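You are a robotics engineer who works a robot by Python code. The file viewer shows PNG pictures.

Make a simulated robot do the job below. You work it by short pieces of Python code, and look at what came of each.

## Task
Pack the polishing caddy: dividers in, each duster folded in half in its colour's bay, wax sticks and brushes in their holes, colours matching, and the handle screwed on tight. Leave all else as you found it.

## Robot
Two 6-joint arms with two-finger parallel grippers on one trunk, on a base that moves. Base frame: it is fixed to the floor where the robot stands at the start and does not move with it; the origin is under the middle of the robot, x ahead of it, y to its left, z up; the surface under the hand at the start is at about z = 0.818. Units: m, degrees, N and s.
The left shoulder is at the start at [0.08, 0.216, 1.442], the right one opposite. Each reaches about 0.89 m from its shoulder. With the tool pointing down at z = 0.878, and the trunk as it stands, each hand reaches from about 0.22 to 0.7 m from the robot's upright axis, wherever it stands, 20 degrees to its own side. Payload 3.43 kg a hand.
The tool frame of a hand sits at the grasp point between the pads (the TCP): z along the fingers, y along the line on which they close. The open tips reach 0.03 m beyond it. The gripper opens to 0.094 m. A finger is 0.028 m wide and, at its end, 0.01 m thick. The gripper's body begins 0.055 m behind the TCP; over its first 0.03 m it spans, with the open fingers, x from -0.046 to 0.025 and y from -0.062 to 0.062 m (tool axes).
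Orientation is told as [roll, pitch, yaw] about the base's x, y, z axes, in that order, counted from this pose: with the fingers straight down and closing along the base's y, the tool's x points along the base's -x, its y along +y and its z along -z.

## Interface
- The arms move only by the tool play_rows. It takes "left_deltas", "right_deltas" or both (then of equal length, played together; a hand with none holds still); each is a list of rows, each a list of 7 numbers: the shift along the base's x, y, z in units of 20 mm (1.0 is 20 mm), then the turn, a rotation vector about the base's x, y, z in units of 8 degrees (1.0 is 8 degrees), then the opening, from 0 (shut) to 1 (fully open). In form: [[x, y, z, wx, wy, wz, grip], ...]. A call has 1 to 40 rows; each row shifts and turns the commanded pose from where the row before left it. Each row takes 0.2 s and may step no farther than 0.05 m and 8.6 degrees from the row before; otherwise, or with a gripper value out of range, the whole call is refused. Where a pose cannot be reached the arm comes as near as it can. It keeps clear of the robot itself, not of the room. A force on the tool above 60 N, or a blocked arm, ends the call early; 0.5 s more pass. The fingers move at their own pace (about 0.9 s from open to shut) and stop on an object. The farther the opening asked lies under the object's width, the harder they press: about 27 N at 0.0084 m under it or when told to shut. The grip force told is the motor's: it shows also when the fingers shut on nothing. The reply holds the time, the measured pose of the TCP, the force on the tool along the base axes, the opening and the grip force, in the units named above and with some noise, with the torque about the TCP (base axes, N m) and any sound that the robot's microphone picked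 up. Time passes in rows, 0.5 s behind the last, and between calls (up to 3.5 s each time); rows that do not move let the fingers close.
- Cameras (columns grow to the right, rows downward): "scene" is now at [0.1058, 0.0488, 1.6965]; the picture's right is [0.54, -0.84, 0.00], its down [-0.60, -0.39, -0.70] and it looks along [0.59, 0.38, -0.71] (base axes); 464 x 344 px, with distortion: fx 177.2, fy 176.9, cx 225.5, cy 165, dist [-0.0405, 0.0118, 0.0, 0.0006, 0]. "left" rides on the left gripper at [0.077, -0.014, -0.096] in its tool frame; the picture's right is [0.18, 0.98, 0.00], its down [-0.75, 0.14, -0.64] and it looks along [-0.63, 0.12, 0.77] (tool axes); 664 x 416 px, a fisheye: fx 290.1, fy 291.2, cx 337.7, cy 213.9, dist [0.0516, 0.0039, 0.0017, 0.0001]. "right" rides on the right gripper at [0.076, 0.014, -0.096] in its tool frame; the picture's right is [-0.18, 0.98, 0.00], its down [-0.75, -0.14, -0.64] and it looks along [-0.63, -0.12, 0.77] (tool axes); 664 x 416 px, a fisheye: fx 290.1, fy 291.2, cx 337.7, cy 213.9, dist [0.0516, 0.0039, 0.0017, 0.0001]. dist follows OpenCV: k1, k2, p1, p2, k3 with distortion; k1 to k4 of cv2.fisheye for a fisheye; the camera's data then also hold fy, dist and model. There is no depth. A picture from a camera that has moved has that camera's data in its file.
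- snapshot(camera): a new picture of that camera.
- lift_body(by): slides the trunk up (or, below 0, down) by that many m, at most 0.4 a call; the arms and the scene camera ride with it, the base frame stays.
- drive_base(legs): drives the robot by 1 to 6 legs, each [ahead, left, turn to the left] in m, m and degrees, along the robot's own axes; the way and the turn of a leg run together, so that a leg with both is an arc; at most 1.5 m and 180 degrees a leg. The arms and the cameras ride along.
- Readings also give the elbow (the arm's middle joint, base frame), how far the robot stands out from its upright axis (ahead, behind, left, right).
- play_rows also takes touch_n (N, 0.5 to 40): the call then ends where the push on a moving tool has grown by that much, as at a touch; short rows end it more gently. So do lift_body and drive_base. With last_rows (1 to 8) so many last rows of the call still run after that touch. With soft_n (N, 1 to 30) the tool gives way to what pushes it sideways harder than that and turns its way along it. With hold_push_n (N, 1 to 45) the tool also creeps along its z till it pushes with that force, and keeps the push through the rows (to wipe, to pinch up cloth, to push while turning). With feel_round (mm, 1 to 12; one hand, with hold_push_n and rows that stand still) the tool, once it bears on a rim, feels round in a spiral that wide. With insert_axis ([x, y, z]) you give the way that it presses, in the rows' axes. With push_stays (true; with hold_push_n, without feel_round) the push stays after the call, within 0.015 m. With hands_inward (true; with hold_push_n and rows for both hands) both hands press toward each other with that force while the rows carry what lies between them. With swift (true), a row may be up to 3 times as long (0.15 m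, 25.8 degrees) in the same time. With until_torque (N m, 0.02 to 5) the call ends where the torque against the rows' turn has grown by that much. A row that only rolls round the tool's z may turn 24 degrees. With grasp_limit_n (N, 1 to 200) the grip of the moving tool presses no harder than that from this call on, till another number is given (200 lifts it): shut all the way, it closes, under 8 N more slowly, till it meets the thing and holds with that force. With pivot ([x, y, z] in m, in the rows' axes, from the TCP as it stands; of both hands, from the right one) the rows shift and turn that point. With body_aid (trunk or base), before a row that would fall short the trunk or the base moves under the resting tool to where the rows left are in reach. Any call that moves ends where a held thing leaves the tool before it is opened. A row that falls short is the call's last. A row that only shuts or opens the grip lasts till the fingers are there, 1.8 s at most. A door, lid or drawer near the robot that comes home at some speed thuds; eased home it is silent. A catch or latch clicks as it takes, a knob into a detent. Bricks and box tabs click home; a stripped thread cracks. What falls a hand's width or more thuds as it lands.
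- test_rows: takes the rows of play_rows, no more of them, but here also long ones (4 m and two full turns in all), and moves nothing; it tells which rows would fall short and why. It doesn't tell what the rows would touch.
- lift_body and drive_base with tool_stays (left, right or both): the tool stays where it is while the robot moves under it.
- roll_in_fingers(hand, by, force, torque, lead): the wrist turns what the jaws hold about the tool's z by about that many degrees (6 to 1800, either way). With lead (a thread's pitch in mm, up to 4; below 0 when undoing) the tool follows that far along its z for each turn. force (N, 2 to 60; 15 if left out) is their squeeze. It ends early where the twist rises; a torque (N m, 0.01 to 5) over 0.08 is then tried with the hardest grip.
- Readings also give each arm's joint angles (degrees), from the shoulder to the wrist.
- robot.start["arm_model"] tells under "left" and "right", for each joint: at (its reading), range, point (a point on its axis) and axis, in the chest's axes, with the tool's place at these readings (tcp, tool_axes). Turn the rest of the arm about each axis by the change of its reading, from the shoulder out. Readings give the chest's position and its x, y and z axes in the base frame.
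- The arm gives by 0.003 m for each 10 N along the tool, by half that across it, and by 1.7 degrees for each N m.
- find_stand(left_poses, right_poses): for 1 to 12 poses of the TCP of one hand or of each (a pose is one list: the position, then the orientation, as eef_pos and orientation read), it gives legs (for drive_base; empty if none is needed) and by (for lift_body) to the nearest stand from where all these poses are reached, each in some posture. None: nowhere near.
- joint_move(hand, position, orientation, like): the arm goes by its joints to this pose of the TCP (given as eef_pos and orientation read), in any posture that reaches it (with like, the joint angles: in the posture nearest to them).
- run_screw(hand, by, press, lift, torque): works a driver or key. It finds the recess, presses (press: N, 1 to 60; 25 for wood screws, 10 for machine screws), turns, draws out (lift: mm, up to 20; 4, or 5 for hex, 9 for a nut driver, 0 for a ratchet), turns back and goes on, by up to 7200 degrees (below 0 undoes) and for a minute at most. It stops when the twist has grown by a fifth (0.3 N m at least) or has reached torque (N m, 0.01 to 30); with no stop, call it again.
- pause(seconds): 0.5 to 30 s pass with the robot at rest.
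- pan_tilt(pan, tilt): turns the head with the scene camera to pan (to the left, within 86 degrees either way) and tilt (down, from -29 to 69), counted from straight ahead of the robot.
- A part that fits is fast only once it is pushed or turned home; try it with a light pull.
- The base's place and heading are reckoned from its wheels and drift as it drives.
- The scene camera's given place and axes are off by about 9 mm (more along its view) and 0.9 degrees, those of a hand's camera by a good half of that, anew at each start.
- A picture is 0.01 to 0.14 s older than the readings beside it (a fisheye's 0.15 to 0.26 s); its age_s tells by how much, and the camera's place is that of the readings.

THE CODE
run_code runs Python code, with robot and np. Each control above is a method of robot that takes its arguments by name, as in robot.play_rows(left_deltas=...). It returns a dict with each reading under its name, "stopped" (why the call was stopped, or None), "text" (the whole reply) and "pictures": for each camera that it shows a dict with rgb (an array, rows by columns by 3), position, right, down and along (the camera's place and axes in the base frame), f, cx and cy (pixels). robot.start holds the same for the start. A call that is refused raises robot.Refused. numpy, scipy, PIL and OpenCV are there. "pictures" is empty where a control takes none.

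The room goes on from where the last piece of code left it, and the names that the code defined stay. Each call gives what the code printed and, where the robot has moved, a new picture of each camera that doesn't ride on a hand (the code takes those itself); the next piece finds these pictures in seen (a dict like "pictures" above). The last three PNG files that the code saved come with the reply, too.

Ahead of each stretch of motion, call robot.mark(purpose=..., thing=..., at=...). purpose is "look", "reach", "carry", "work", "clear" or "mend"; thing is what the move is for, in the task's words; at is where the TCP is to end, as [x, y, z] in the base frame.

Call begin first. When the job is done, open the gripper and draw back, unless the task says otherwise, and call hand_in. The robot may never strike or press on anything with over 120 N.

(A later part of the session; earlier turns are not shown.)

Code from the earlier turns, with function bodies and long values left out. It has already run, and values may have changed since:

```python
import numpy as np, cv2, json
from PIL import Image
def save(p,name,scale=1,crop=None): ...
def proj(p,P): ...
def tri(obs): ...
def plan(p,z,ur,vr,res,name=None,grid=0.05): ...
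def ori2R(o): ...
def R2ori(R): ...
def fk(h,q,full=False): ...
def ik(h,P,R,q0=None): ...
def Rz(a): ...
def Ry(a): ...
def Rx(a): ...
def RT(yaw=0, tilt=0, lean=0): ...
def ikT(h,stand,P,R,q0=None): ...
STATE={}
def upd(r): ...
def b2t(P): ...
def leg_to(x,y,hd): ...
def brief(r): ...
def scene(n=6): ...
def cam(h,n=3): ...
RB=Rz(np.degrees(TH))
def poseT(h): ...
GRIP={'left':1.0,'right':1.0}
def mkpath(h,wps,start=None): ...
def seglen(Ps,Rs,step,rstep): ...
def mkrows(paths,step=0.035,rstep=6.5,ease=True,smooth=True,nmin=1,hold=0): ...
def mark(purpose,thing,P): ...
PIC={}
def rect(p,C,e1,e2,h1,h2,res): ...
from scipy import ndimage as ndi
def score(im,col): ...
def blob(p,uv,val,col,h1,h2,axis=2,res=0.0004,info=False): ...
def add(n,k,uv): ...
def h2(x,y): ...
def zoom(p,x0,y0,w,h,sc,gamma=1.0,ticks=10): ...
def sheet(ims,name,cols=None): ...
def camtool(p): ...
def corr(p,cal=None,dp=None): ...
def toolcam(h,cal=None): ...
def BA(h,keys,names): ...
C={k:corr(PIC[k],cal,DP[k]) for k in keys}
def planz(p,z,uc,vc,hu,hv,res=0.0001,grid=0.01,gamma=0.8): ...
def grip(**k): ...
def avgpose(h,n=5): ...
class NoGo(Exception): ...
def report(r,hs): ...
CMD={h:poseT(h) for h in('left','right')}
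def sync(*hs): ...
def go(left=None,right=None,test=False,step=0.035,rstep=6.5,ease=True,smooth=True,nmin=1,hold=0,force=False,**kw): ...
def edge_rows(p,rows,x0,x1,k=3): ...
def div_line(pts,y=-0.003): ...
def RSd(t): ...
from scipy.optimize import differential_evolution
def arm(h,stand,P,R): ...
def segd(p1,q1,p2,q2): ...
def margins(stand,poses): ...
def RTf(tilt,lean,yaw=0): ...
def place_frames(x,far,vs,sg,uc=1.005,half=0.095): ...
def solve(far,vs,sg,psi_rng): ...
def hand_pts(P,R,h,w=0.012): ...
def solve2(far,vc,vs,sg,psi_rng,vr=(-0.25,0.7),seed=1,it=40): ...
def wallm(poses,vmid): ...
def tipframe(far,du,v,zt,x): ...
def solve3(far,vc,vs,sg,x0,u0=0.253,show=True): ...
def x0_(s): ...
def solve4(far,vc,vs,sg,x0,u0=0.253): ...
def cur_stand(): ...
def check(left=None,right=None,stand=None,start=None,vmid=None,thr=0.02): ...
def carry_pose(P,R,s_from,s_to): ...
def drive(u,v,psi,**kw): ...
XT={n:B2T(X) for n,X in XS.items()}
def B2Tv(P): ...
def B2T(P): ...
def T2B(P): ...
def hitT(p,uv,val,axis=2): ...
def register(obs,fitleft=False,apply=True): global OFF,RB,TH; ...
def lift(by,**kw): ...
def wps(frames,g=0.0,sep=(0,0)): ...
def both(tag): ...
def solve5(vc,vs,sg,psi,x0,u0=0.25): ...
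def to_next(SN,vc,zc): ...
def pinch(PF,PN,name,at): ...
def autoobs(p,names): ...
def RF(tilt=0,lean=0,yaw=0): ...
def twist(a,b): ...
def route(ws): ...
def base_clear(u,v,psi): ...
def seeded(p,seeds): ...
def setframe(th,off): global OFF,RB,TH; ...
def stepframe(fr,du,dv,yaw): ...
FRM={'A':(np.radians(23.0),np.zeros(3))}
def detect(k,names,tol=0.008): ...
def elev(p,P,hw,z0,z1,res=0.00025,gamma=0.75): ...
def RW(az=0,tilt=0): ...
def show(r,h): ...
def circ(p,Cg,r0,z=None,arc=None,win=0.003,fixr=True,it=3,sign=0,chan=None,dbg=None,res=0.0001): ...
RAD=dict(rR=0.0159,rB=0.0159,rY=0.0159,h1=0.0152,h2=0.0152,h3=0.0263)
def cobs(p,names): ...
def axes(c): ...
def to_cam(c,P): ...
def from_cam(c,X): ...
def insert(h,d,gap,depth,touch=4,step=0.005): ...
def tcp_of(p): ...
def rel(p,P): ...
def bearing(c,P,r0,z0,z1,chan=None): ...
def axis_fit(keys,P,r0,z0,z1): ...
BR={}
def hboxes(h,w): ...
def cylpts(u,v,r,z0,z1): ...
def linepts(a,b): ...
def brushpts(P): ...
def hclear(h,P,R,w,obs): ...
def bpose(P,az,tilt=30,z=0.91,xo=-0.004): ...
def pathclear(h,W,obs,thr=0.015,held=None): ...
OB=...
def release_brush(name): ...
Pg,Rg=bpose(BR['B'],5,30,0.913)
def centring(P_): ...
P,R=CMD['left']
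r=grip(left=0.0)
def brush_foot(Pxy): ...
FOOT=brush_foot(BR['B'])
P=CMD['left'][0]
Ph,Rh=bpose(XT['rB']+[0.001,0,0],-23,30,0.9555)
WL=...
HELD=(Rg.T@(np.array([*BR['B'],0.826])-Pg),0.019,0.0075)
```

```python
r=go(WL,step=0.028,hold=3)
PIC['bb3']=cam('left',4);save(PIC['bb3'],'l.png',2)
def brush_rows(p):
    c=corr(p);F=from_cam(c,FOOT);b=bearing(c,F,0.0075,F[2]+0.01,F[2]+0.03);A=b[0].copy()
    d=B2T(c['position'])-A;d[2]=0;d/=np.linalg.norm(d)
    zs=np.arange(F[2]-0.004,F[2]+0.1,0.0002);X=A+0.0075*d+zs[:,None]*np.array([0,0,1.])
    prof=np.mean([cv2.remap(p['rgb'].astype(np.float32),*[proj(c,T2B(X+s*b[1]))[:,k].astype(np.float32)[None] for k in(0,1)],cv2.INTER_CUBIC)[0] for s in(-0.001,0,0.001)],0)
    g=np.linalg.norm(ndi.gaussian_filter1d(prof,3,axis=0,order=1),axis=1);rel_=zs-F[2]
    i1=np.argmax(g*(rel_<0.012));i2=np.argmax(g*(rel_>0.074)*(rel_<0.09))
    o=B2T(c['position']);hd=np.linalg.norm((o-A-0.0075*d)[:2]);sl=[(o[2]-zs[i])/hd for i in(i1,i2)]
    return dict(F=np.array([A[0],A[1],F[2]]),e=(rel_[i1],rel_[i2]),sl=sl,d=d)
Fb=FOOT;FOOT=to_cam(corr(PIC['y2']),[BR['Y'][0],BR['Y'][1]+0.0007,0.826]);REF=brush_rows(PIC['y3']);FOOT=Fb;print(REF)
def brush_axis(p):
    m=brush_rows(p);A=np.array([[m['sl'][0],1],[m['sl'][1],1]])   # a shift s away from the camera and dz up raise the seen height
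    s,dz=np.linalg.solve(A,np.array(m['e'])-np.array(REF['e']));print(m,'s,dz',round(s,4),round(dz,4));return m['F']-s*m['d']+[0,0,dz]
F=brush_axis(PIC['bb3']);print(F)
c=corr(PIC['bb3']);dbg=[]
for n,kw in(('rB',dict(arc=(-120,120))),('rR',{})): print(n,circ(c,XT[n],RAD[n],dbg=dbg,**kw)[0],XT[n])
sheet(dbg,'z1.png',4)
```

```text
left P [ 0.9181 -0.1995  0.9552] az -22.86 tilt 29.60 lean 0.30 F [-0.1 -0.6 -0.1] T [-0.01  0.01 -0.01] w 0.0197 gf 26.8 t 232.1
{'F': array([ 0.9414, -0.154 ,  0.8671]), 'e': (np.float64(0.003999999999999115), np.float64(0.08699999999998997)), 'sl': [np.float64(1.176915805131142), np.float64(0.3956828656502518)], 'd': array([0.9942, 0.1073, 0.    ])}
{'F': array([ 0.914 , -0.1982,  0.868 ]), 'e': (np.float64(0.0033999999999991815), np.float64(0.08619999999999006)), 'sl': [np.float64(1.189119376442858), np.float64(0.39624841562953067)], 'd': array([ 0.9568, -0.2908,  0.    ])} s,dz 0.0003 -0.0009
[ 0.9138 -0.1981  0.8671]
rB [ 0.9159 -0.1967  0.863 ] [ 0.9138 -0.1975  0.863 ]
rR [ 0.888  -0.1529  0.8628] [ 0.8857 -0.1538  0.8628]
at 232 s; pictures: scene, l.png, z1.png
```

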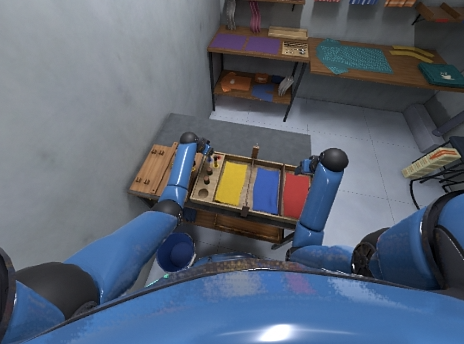

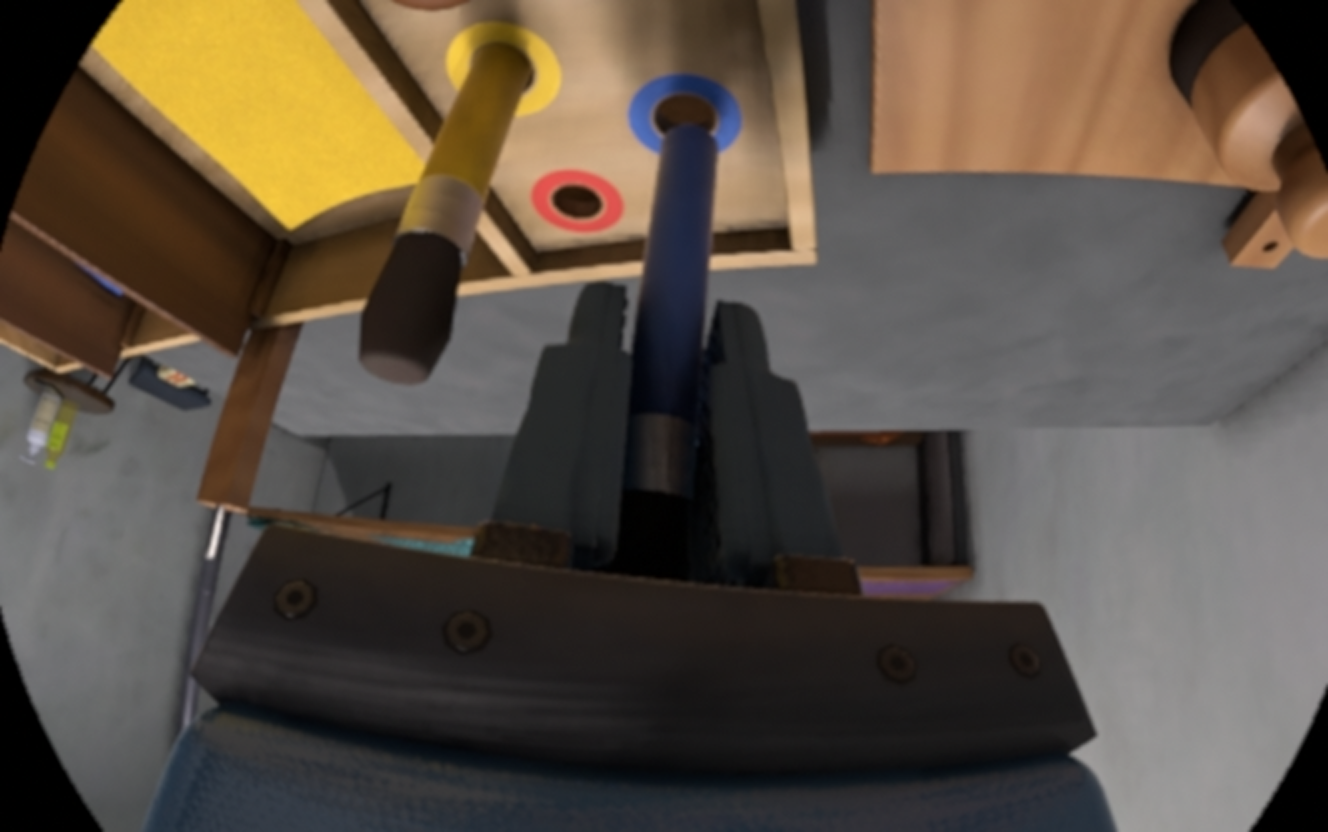

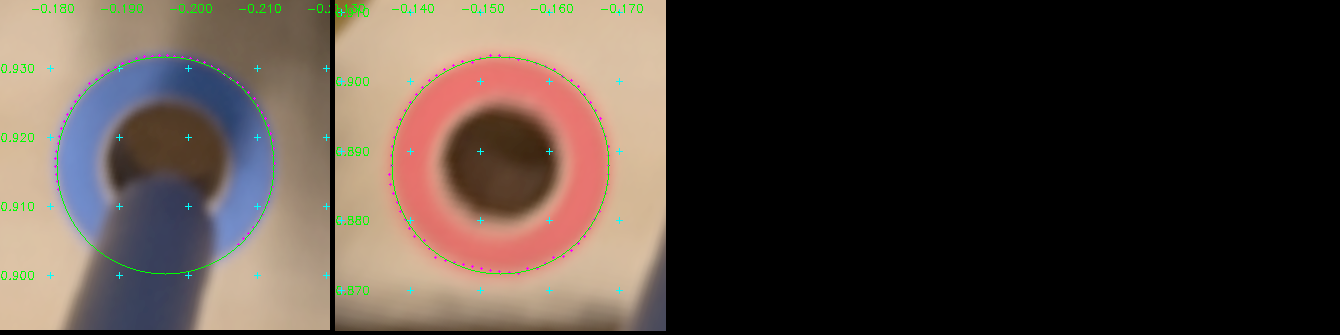

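```python
r=insert('left',[0.0020,0.0013],0.0045,0.0405,touch=3,step=0.004)
PIC['bb4']=cam('left',3);save(PIC['bb4'],'l.png',2)
```

```text
left P [ 0.92   -0.1989  0.9122] az -22.81 tilt 29.50 lean 0.20 F [-0.  -0.5  0.7] T [0.   0.03 0.04] w 0.0197 gf 27.4 t 235.2
   ! stopped in row 12 (left hand) : the force on the tool changed by as much as was asked; the commanded pose now lies on the row's line, as far along as the tool got
went down 0.0430 of gap 0.0045 + depth 0.0405
at 235 s; pictures: scene, l.png
```

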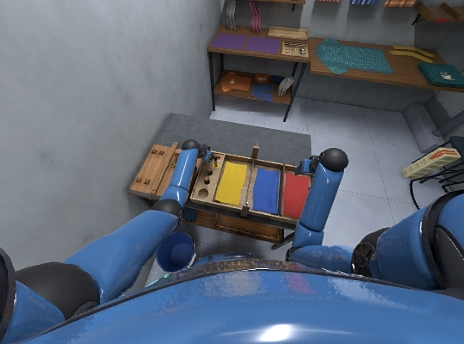

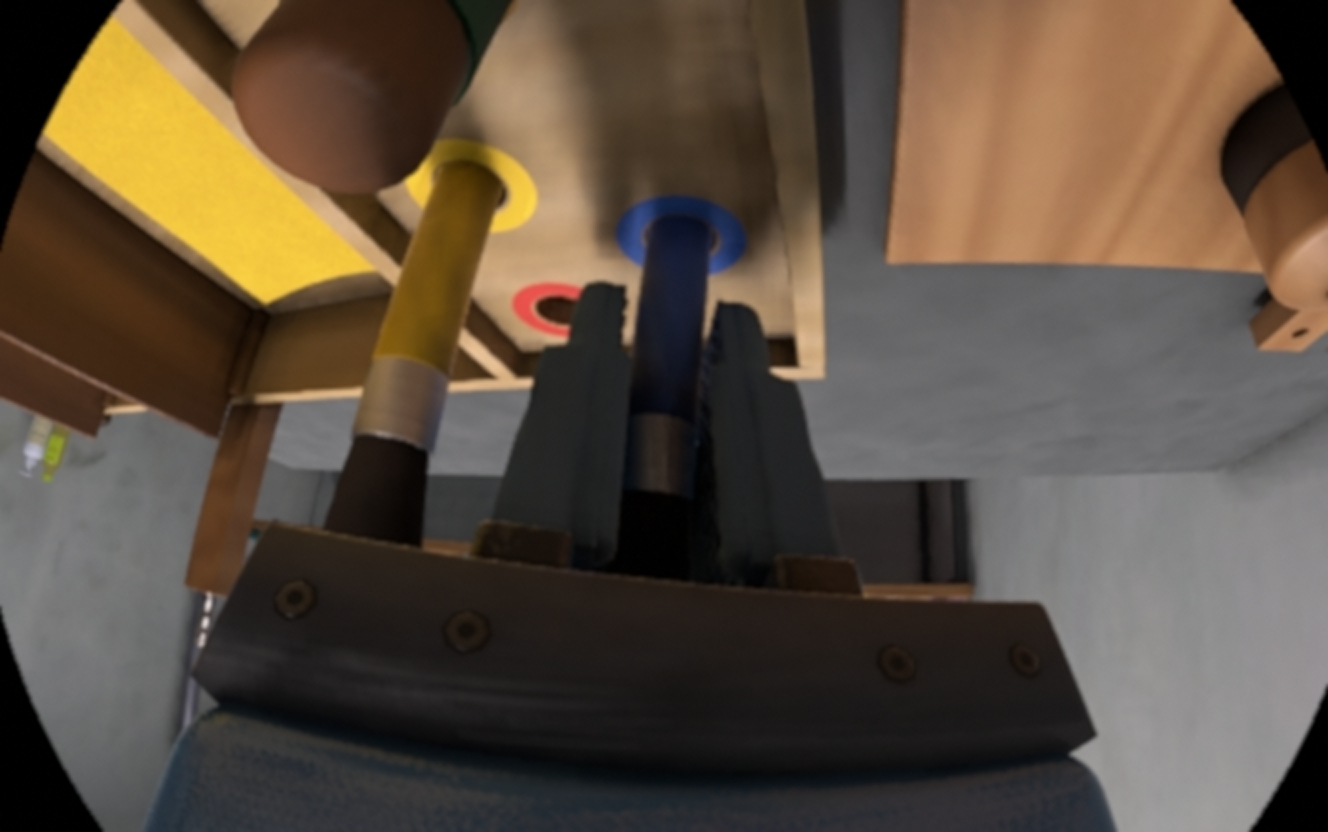

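```python
dbg=[]
for k in('w1','w2','w5','y1','bb1'):
    c=corr(PIC[k]);g=hitT(c,{'w1':h2(1057,161),'w2':h2(1167,212),'w5':h2(821,262),'y1':h2(1140,283),'bb1':h2(1267,203)}[k],0.8415)[0]
    print(k,circ(c,g,0.0035,fixr=False,win=0.0015,dbg=dbg),tcp_of(PIC[k]))
X,e=tri([(corr(PIC[k]),uv) for k,uv in {'w1':h2(1057,161),'w2':h2(1167,212),'w5':h2(821,262),'y1':h2(1140,283),'bb1':h2(1267,203)}.items()]);print(B2T(X),e)
X,e=tri([(corr(PIC[k]),uv) for k,uv in {'w1':h2(594,528),'y3':h2(1119,377),'y4':h2(1134,444),'bb3':h2(1270,246),'bb4':h2(1300,333)}.items()]);print(B2T(X),e)
sheet(dbg,'z1.png',3)
setframe(*FRM['Y']);ims=[elev(corr(PIC['p5R']),[0.847,0.0443,0],0.02,0.955,1.0,0.0001),elev(corr(PIC['p4L']),[1.168,0.045,0],0.02,0.955,1.0,0.0001)]
setframe(*FRM['A']);ims+=[elev(C['b'],[0.847,0.0443,0],0.02,0.955,1.0,0.0001)]
FRM['F2']=stepframe(FRM['F'],-0.0027355,0.001287,0.07);setframe(*FRM['F2'])
ims+=[elev(corr(PIC['y3']),[0.847,0.0443,0],0.02,0.955,1.0,0.0001)]
sheet(ims,'z2.png',4);print(poseT('left')[0])
```

```text
w1 (array([ 1.1498, -0.4441,  0.8415]), 0.00346, 68, 72) [ 1.0118 -0.339   0.9859]
w2 (array([ 1.1513, -0.4434,  0.8415]), 0.00364, 71, 72) [ 1.0102 -0.3412  0.9137]
w5 (array([ 1.1517, -0.444 ,  0.8415]), 0.00363, 70, 72) [ 1.1377 -0.3802  0.9656]
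y1 (array([ 1.1517, -0.4425,  0.8415]), 0.00359, 61, 72) [ 1.1356 -0.2875  0.9145]
bb1 (array([ 1.1524, -0.4428,  0.8415]), 0.00363, 70, 72) [ 1.086  -0.2875  0.9136]
[ 1.1514 -0.4443  0.8405] [array([ 0.6, -0.6]), array([-0.3,  1.1]), array([-0.3, -0.2]), array([ 0.6, -0.4]), array([-0.9,  0.5])]
[ 0.8318 -0.4436  0.8411] [array([-0. , -0.8]), array([ 0.2, -0. ]), array([-0.5, -1.2]), array([0.4, 1.6]), array([0.8, 1.1])]
[ 0.92   -0.1989  0.9122]
at 235 s; pictures: z1.png, z2.png
```

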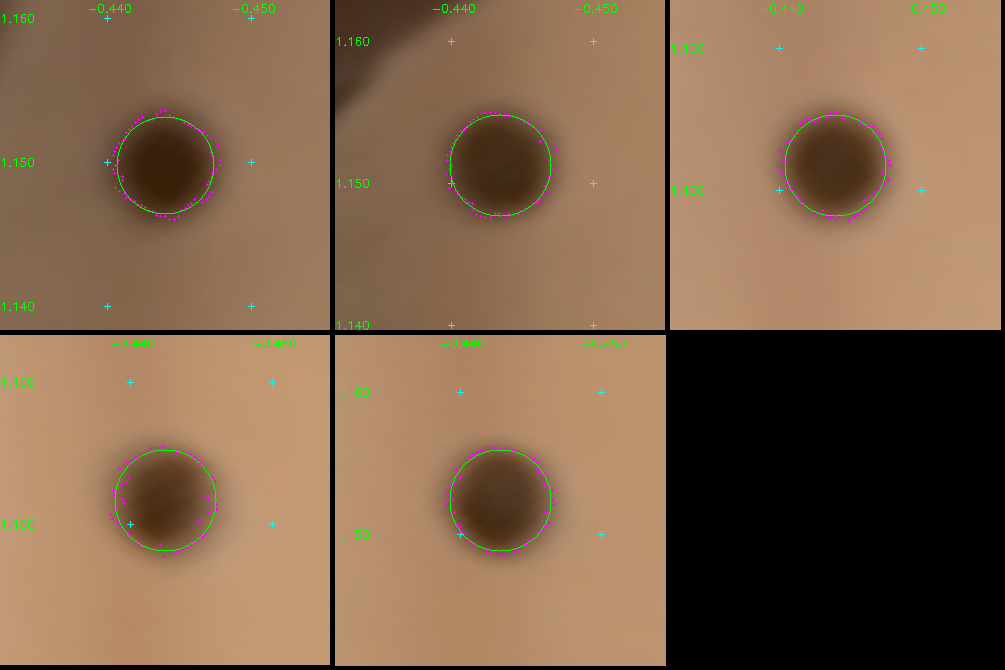

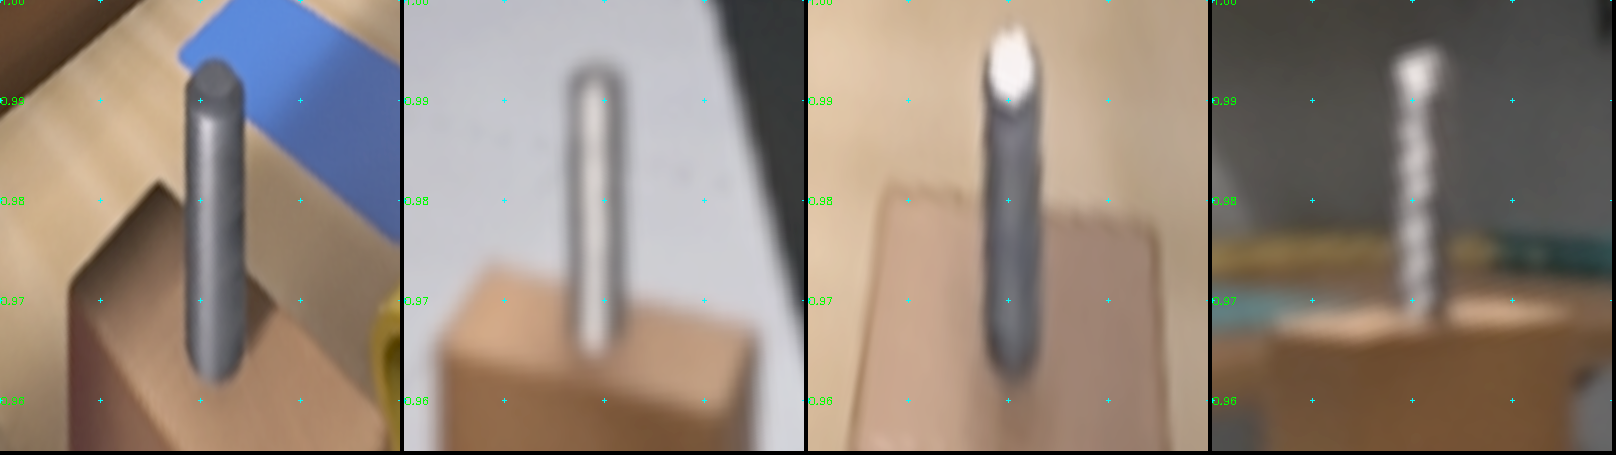

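```python
def tool2cam(h,P,R):
    t=toolcam(h);q=dict(t);q['position']=T2B(P+R@t['position']);A=axes(t)@R.T@RB.T;q['right'],q['down'],q['along']=A;return q
def visible(uv):
    x,y=uv;rail=283-(x-151)*0.118
    return min(y-6,x-25,640-x,rail-8-y,(322-np.hypot(x-337,y-214)),max(abs(x-322)-62,132-y))
sF=cur_stand();PTS=np.array([[0.847,0.044,1.01],[1.167,0.045,1.01],[0.847,0.044,0.965],[1.167,0.045,0.965]])
def obscost(x,show=False):
    P=x[:3];R=Rz(180+x[3])@RT(x[6],x[4],x[5]);c=tool2cam('right',P,R);uv=proj(c,T2B(PTS));vis=min(visible(q) for q in uv)
    m=margins(sF[:3]+(1.42,),{'right':(P,R),'left':(np.array([1.007,0.044,1.02]),RW(0,0))})
    mm=min(v for k,v in m.items() if k[0]=='r' and k!='rpost' or k=='arms');o=B2T(c['position']);d=o-PTS[:2];dist=np.linalg.norm(d,axis=1);el=np.degrees(np.arcsin(d[:,2]/dist))
    if show: print(x.round(3),uv.round(0).tolist(),round(vis),round(mm,3),o,dist,el,{k:round(float(v),3) for k,v in m.items() if v<0.04})
    return np.sum(dist/np.sin(np.radians(np.clip(el,5,90))))+20*max(0,0.025-mm)+0.02*max(0,10-vis)+0.0008*(abs(x[3])+abs(x[4])+abs(x[5])+abs(x[6]))+5*max(0,1.07-P[2])
res=differential_evolution(obscost,[(0.8,1.25),(0.1,0.4),(1.05,1.25),(0,100),(0,50),(-40,40),(-10,10)],popsize=10,maxiter=60,seed=2,polish=False);obscost(res.x,True);XO=res.x
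```

```text
[  0.966   0.129   1.168  88.857  29.789 -36.239   4.535] [[329.0, 59.0], [626.0, 208.0], [352.0, 36.0], [630.0, 170.0]] 10 0.025 [1.0058 0.2436 1.1987] [0.3172 0.3178] [36.4963 36.4134] {'rj6': 0.029, 'rj4': 0.027, 'rtorso': 0.038, 'lj6': 0.019, 'ltorso': 0.022, 'arms': 0.025}
at 235 s; pictures: none, as the robot has not moved
```

```python
OB['B']=brushpts(XT['rB'])
P,R=release_brush('blue brush')
GRIP['left']=0.32
Pg,Rg=bpose(BR['R'],35,30,0.913);Ph,Rh=bpose(XT['rR']+[0.001,0,0],85,30,0.9555)
W1=[(P-0.06*R[:,2],R,0.32)]
WL=[([1.02,-0.225,1.005],RW(5,30),0.32),(Pg-0.085*Rg[:,2],Rg,0.32)]
pathclear('left',W1+WL+[(Pg-0.04*Rg[:,2],Rg),(Pg,Rg)],OB)
s2=cur_stand()[:3]+(1.29,)
for nm,pp in(('pre',(Pg-0.085*Rg[:,2],Rg)),('hover',(Ph,Rh)),('in',(Ph-[0,0,0.043],Rh)),('up',([0.9,-0.2,1.005],RW(70,30))),('big',([0.926,-0.378,0.914],RW(15,20))),('h3',([1.123,-0.173,0.97],RW(0,22))),('handle',([0.9915,-0.444,0.859],RW(0,0)))):
    a=arm('left',s2,*pp);print(nm,round(a['D'],3),round(a['j6']))
WR=[([1.0,0.31,1.10],RW(10,24),0.3),([1.0,0.36,1.125],RW(18,27),0.06)]
check(WL,WR)
```

```text
clear {'rim': (0.0076, 0), 'R': (0.0041, 41), 'Y': (0.0101, 0), 'B': (0.0029, 0)}
pre 0.398 111
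hover 0.667 99
in 0.678 91
up 0.61 106
big 0.595 90
h3 0.355 118
handle 0.641 98
   margins {'rj6': (-0.008, 39)}
at 236 s; pictures: scene
```

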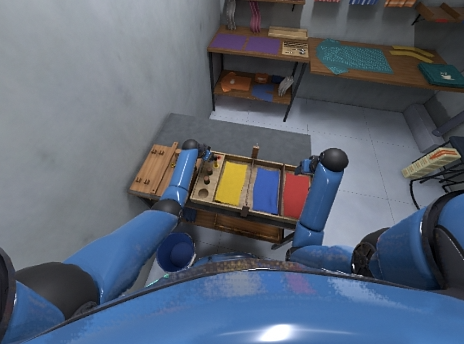

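```python
r=go(W1,step=0.03)
mark('reach','red brush',Pg)
WR=[([0.99,0.31,1.095],RW(8,24),0.3),([0.96,0.36,1.12],RW(5,28),0.06)]
check(WL,WR)
r=go(WL,WR,step=0.032)
r=lift(1.29-cur_stand()[3],tool_stays='left')
WL=[(Pg-0.04*Rg[:,2],Rg),(Pg,Rg)]
r=go(WL,step=0.028,hold=2)
PIC['rr1'],e=centring(BR['R'])
```

```text
left P [ 0.9474 -0.209   0.9664] az -22.76 tilt 29.60 lean 0.30 F [ 0.2 -0.5  0.1] T [-0.   -0.01 -0.01] w 0.0305 gf 0.1 t 237.1
   margins {'rj6': (0.015, 21)}
left P [ 1.071  -0.2616  0.9868] az 34.99 tilt 30.60 lean -0.40 F [ 0.2 -0.8  0.6] T [ 0.02  0.03 -0.02] w 0.0305 gf 0.0 t 240.2
right P [0.959  0.3612 1.1203] az 4.98 tilt 27.70 lean 0.20 F [ 0.2  0.  -0.1] T [-0.01  0.04  0.01] w 0.0057 gf 0.0 t 240.2
chest z 1.2903 [ 1.071  -0.2614  0.9865] [0.9598 0.3613 0.9562] None
left P [ 1.0347 -0.2855  0.9126] az 35.19 tilt 30.00 lean -0.00 F [-0.7  0.6 -0.8] T [ 0.01  0.02 -0.01] w 0.0305 gf 0.0 t 244.6
off centre 0.0014 width 0.0152
at 245 s; pictures: scene, l.png
```

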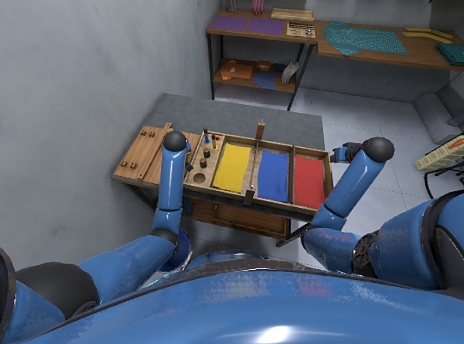

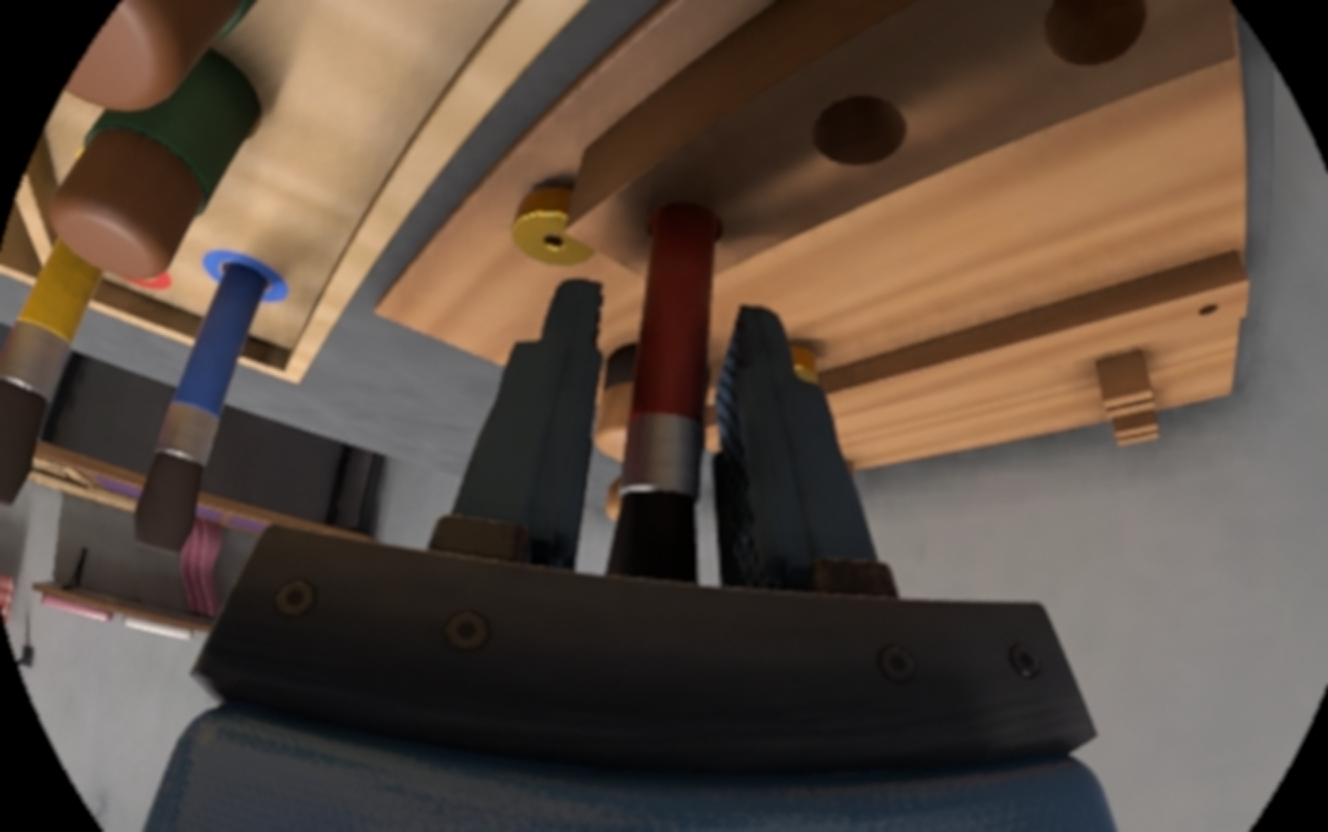

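```python
P,R=CMD['left']
r=go([(P+0.0008*R[:,1],R,0.26)]);r=grip(left=0.0);show(r,'left')
FOOT=brush_foot(BR['R']);print(FOOT)
P=CMD['left'][0];Ph,Rh=bpose(XT['rR']+[0.001,0,0],82,30,0.9555)
mark('carry','red brush',Ph-[0,0,0.042])
del OB['R']
WL=[(P+[0,0,0.025],Rg),(P+[0,0,0.05],Rg),([0.99,-0.275,0.995],RW(42,30)),([0.91,-0.245,1.005],RW(58,30)),([0.879,-0.195,1.003],RW(73,30)),(Ph+[-0.002,-0.004,0.033],Rh),(Ph,Rh)]
HELD=(Rg.T@(np.array([*BR['R'],0.826])-Pg),0.019,0.0075)
check(WL+[(Ph-[0,0,0.045],Rh)]);pathclear('left',WL[1:]+[(Ph-[0,0,0.043],Rh)],OB,held=HELD,thr=0.02);go(WL+[(Ph-[0,0,0.045],Rh)],test=True)
```

```text
left P [ 1.0359 -0.287   0.9118] az 35.09 tilt 30.00 lean 0.00 F [-0.3  0.3 -0.4] T [-0.01  0.03  0.  ] w 0.0245 gf 0.1 t 245.6
left P [ 1.0357 -0.287   0.9115] az 35.09 tilt 30.00 lean 0.00 F [-0.4 -0.4  0.8] T [-0.01  0.02 -0.01] w 0.0192 gf 27.0 t 246.6
[ 0.0038 -0.0808  0.1488]
   margins {'lreach': (0.004, 39), 'rj6': (0.018, 0)}
   clear {'rim': (0.0101, 44), 'Y': (0.0131, 44), 'B': (0.0124, 38), 'held-rim': (0.0174, 39), 'held-rack': (0.0062, 0), 'held-B': (0.0196, 31)}
13 rows: every row is in reach
at 247 s; pictures: scene
```

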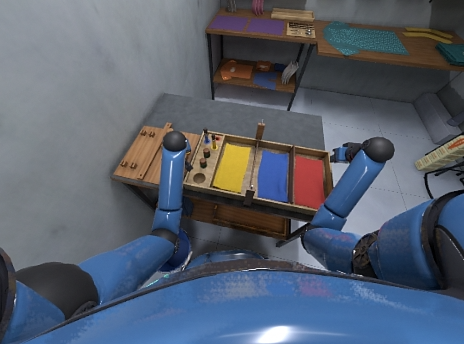

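```python
r=go(WL,step=0.026,hold=3)
PIC['rr3']=cam('left',4);save(PIC['rr3'],'l.png',2)
F=brush_axis(PIC['rr3']);print(F)
c=corr(PIC['rr3']);dbg=[]
for n,kw in(('rR',dict(arc=(-120,120))),('rY',dict(arc=(-110,110))),('rB',dict(arc=(-110,110)))): print(n,circ(c,XT[n],RAD[n],dbg=dbg,**kw)[0],XT[n])
sheet(dbg,'z1.png',4)
```

```text
left P [ 0.8877 -0.1494  0.9542] az 81.49 tilt 30.00 lean 0.40 F [-1.  -0.4 -0.5] T [0. 0. 0.] w 0.0192 gf 27.2 t 250.1
{'F': array([ 0.8871, -0.1531,  0.8683]), 'e': (np.float64(-0.0032000000000000917), np.float64(0.08619999999999006)), 'sl': [np.float64(1.2447995954494346), np.float64(0.3901820615924737)], 'd': array([0.0407, 0.9992, 0.    ])} s,dz -0.0075 0.0021
[ 0.8874 -0.1456  0.8704]
rR [ 0.8878 -0.156   0.8628] [ 0.8857 -0.1538  0.8628]
rY [ 0.9438 -0.1556  0.8628] [ 0.9419 -0.1537  0.8628]
rB [ 0.9159 -0.1998  0.863 ] [ 0.9138 -0.1975  0.863 ]
at 250 s; pictures: scene, l.png, z1.png
```

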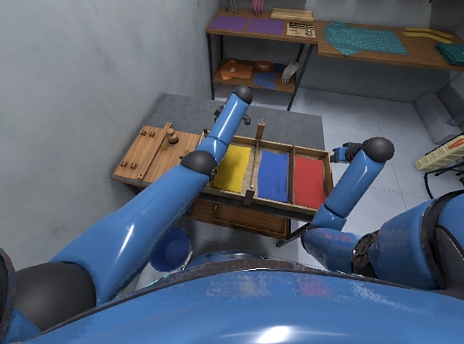

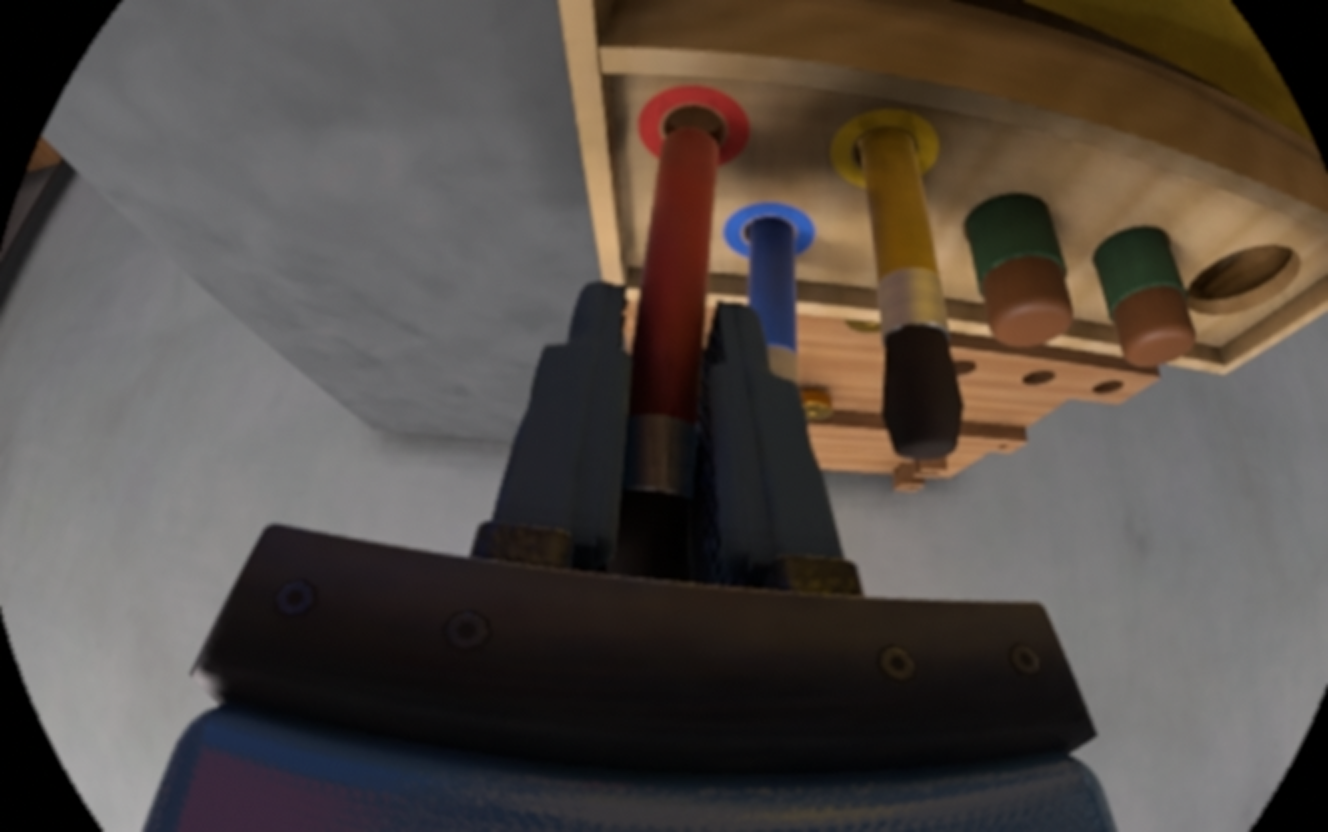

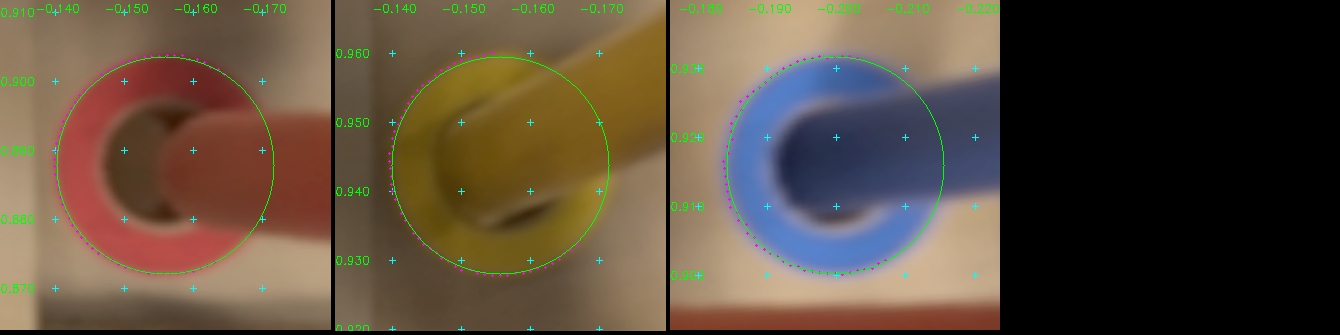

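```python
import inspect
c=cam('left',4);PIC['rr4']=c;cc=corr(c)
print(poseT('left')[0], STATE['left_ft_force'])
save(c['rgb'],'rr4.png') if False else None
```

```text
[ 0.8877 -0.1494  0.9542] [-0.8, -0.8, -0.5]
at 250 s; pictures: none, as the robot has not moved
```

```python
im=cc['rgb'].copy()
big=cv2.resize(im,None,fx=4,fy=4,interpolation=cv2.INTER_CUBIC)
def drawc(big,c,C,r,col,sc=4):
    a=np.radians(np.arange(0,360,6));X=np.array(C)+r*np.c_[np.cos(a),np.sin(a),0*a]
    uv=proj(c,T2B(X))
    for q in uv: cv2.circle(big,(int((q[0]+.5)*sc),int((q[1]+.5)*sc)),1,col,-1)
    return uv
uv=drawc(big,cc,[0.8878,-0.156,0.8628],0.0105,(0,255,0))
uv2=drawc(big,cc,[0.8871,-0.1533,0.867],0.0075,(0,255,255))
x0,y0=int(uv[:,0].mean()*4-400),int(uv[:,1].mean()*4-300)
x0=max(x0,0);y0=max(y0,0)
Image.fromarray(big[y0:y0+800,x0:x0+800]).save('a.png')
save(cc,'b.png',2)
print(RAD)
```

```text
{'rR': 0.0159, 'rB': 0.0159, 'rY': 0.0159, 'h1': 0.0152, 'h2': 0.0152, 'h3': 0.0263}
at 250 s; pictures: a.png, b.png
```

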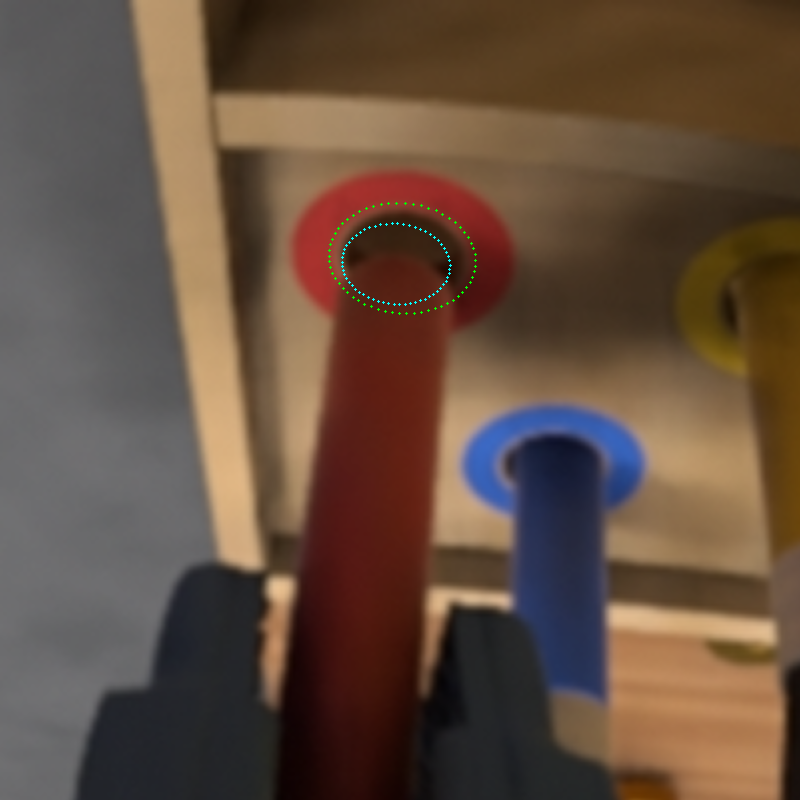

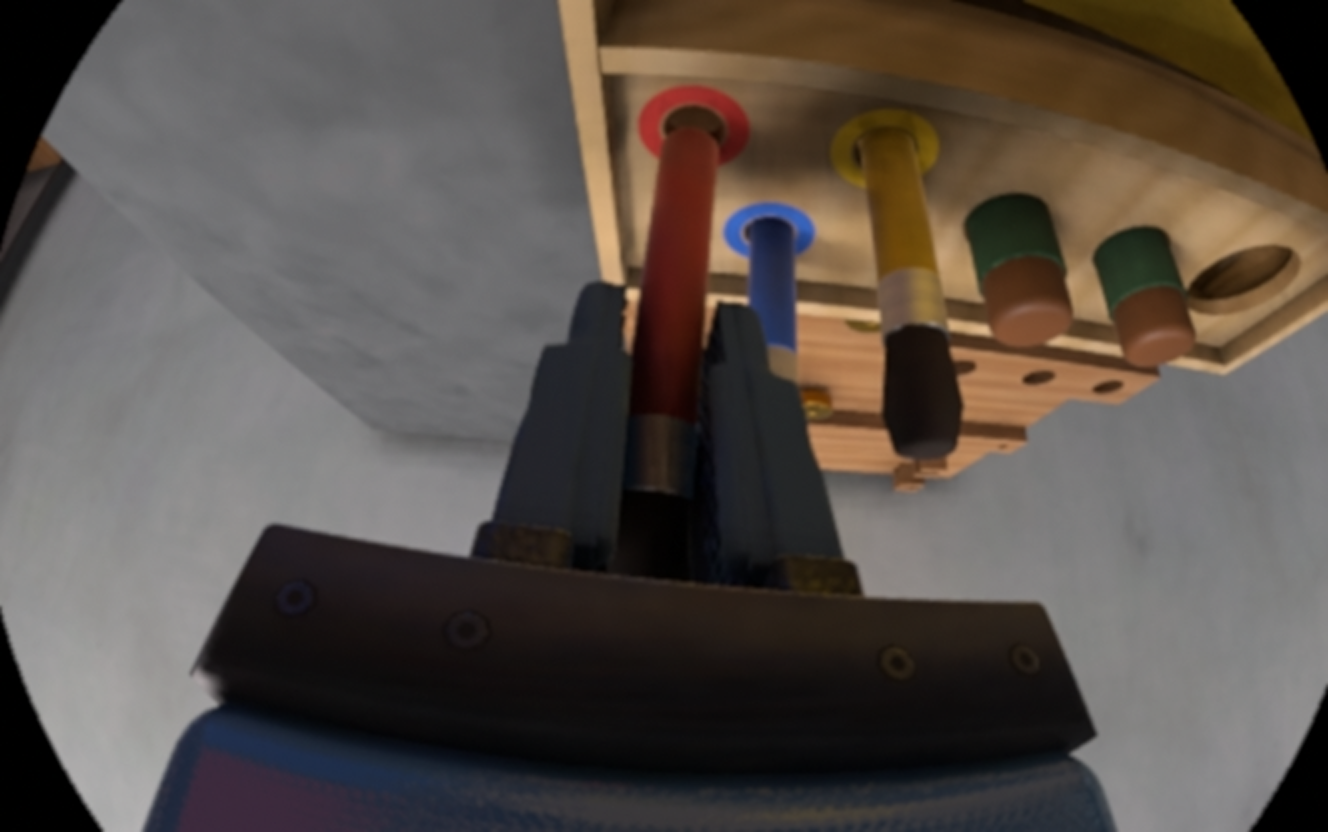

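```python
ks=list(PIC.keys());print(ks[-30:])
for k in ks[-16:]:
    p=PIC[k]
    if 'hand' in p: print(k,p['hand'],tcp_of(p).round(4),p['ori'].round(1))
```

```text
['r2L', 'r2R', 'r3L', 'r3R', 'r4L', 'r4R', 'r6L', 'r6R', 'r7L', 'r7R', 'f1L', 'f1R', 'w1', 'w2', 'w3', 'w4', 'w5', 'w6', 'w7', 'w8', 'y1', 'y2', 'y3', 'y4', 'bb1', 'bb3', 'bb4', 'rr1', 'rr3', 'rr4']
w3 left [ 0.9918 -0.1758  0.9589] [  -0.1   -0.1 -124.4]
w4 left [ 0.9938 -0.1761  0.9139] [   0.     0.  -124.4]
w5 left [ 1.1377 -0.3802  0.9656] [   0.    -0.3 -137.2]
w6 left [ 1.139  -0.3837  0.915 ] [   0.    -0.1 -137.2]
w7 left [ 1.0487 -0.174   0.9566] [   0.1   -0.2 -137.1]
w8 left [ 1.0507 -0.1764  0.9151] [   0.1   -0.2 -137.1]
y1 left [ 1.1356 -0.2875  0.9145] [   0.   -29.9 -152.3]
y2 left [ 1.1359 -0.2875  0.9148] [   0.   -29.9 -152.3]
y3 left [ 0.9467 -0.1529  0.9558] [  -0.1  -29.8 -157.1]
y4 left [ 0.9475 -0.1512  0.9143] [  -0.1  -29.8 -157.1]
bb1 left [ 1.086  -0.2875  0.9136] [  -0.1  -30.3 -152.8]
bb3 left [ 0.9176 -0.1991  0.9549] [  0.3 -29.6 179.7]
bb4 left [ 0.9204 -0.1982  0.913 ] [  0.2 -29.5 179.8]
rr1 left [ 1.0353 -0.2857  0.9143] [   0.   -30.  -122.1]
rr3 left [ 0.8869 -0.1494  0.9552] [  0.4 -30.  -76. ]
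rr4 left [ 0.8869 -0.1494  0.9552] [  0.4 -30.  -76. ]
at 250 s; pictures: none, as the robot has not moved
```

```python
ims=[zoom(PIC[k],290,10,110,140,4,0.7) for k in ('y3','bb3','rr4','y2','bb1','rr1')]
sheet(ims,'a.png',3)
```

```text
at 250 s; pictures: a.png
```

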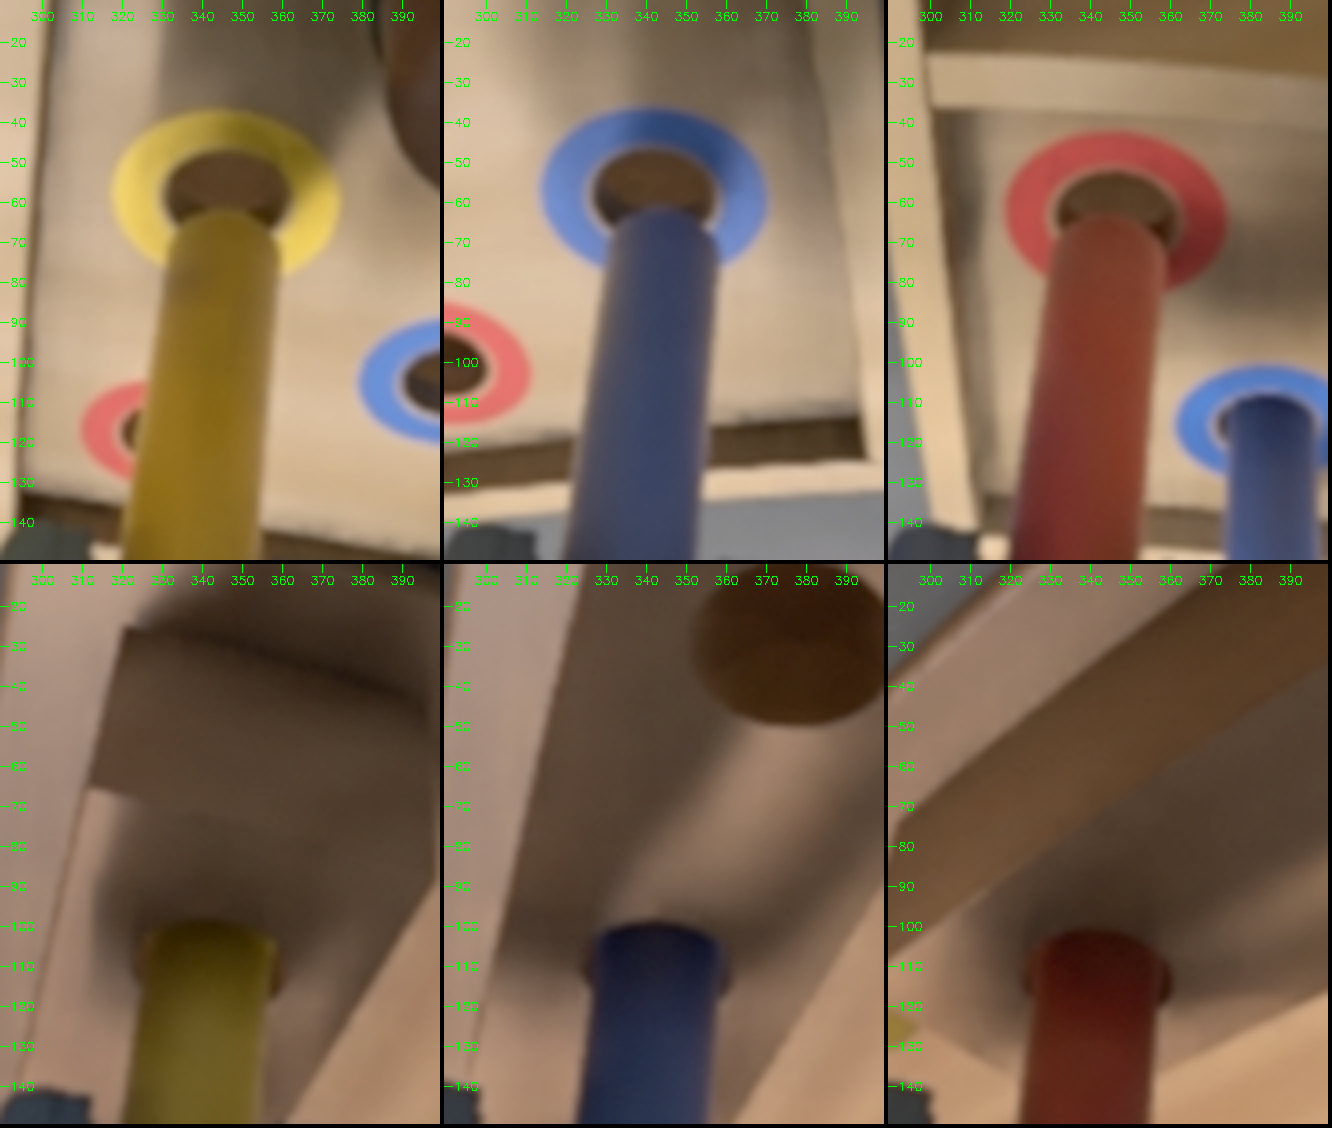

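```python
P,R=CMD['left'];mark('carry','red brush',P+[0.0007,-0.0015,-0.043])
r=insert('left',[0.0007,-0.0015],0.0045,0.0405,touch=3,step=0.004)
PIC['rr5']=cam('left');save(PIC['rr5'],'a.png',2)
```

```text
left P [ 0.8864 -0.1511  0.912 ] az 81.94 tilt 29.80 lean 0.30 F [0.7 0.7 0.4] T [ 0.02  0.02 -0.03] w 0.0192 gf 26.8 t 253.3
   ! stopped in row 12 (left hand) : the force on the tool changed by as much as was asked; the commanded pose now lies on the row's line, as far along as the tool got
went down 0.0422 of gap 0.0045 + depth 0.0405
at 253 s; pictures: scene, a.png
```

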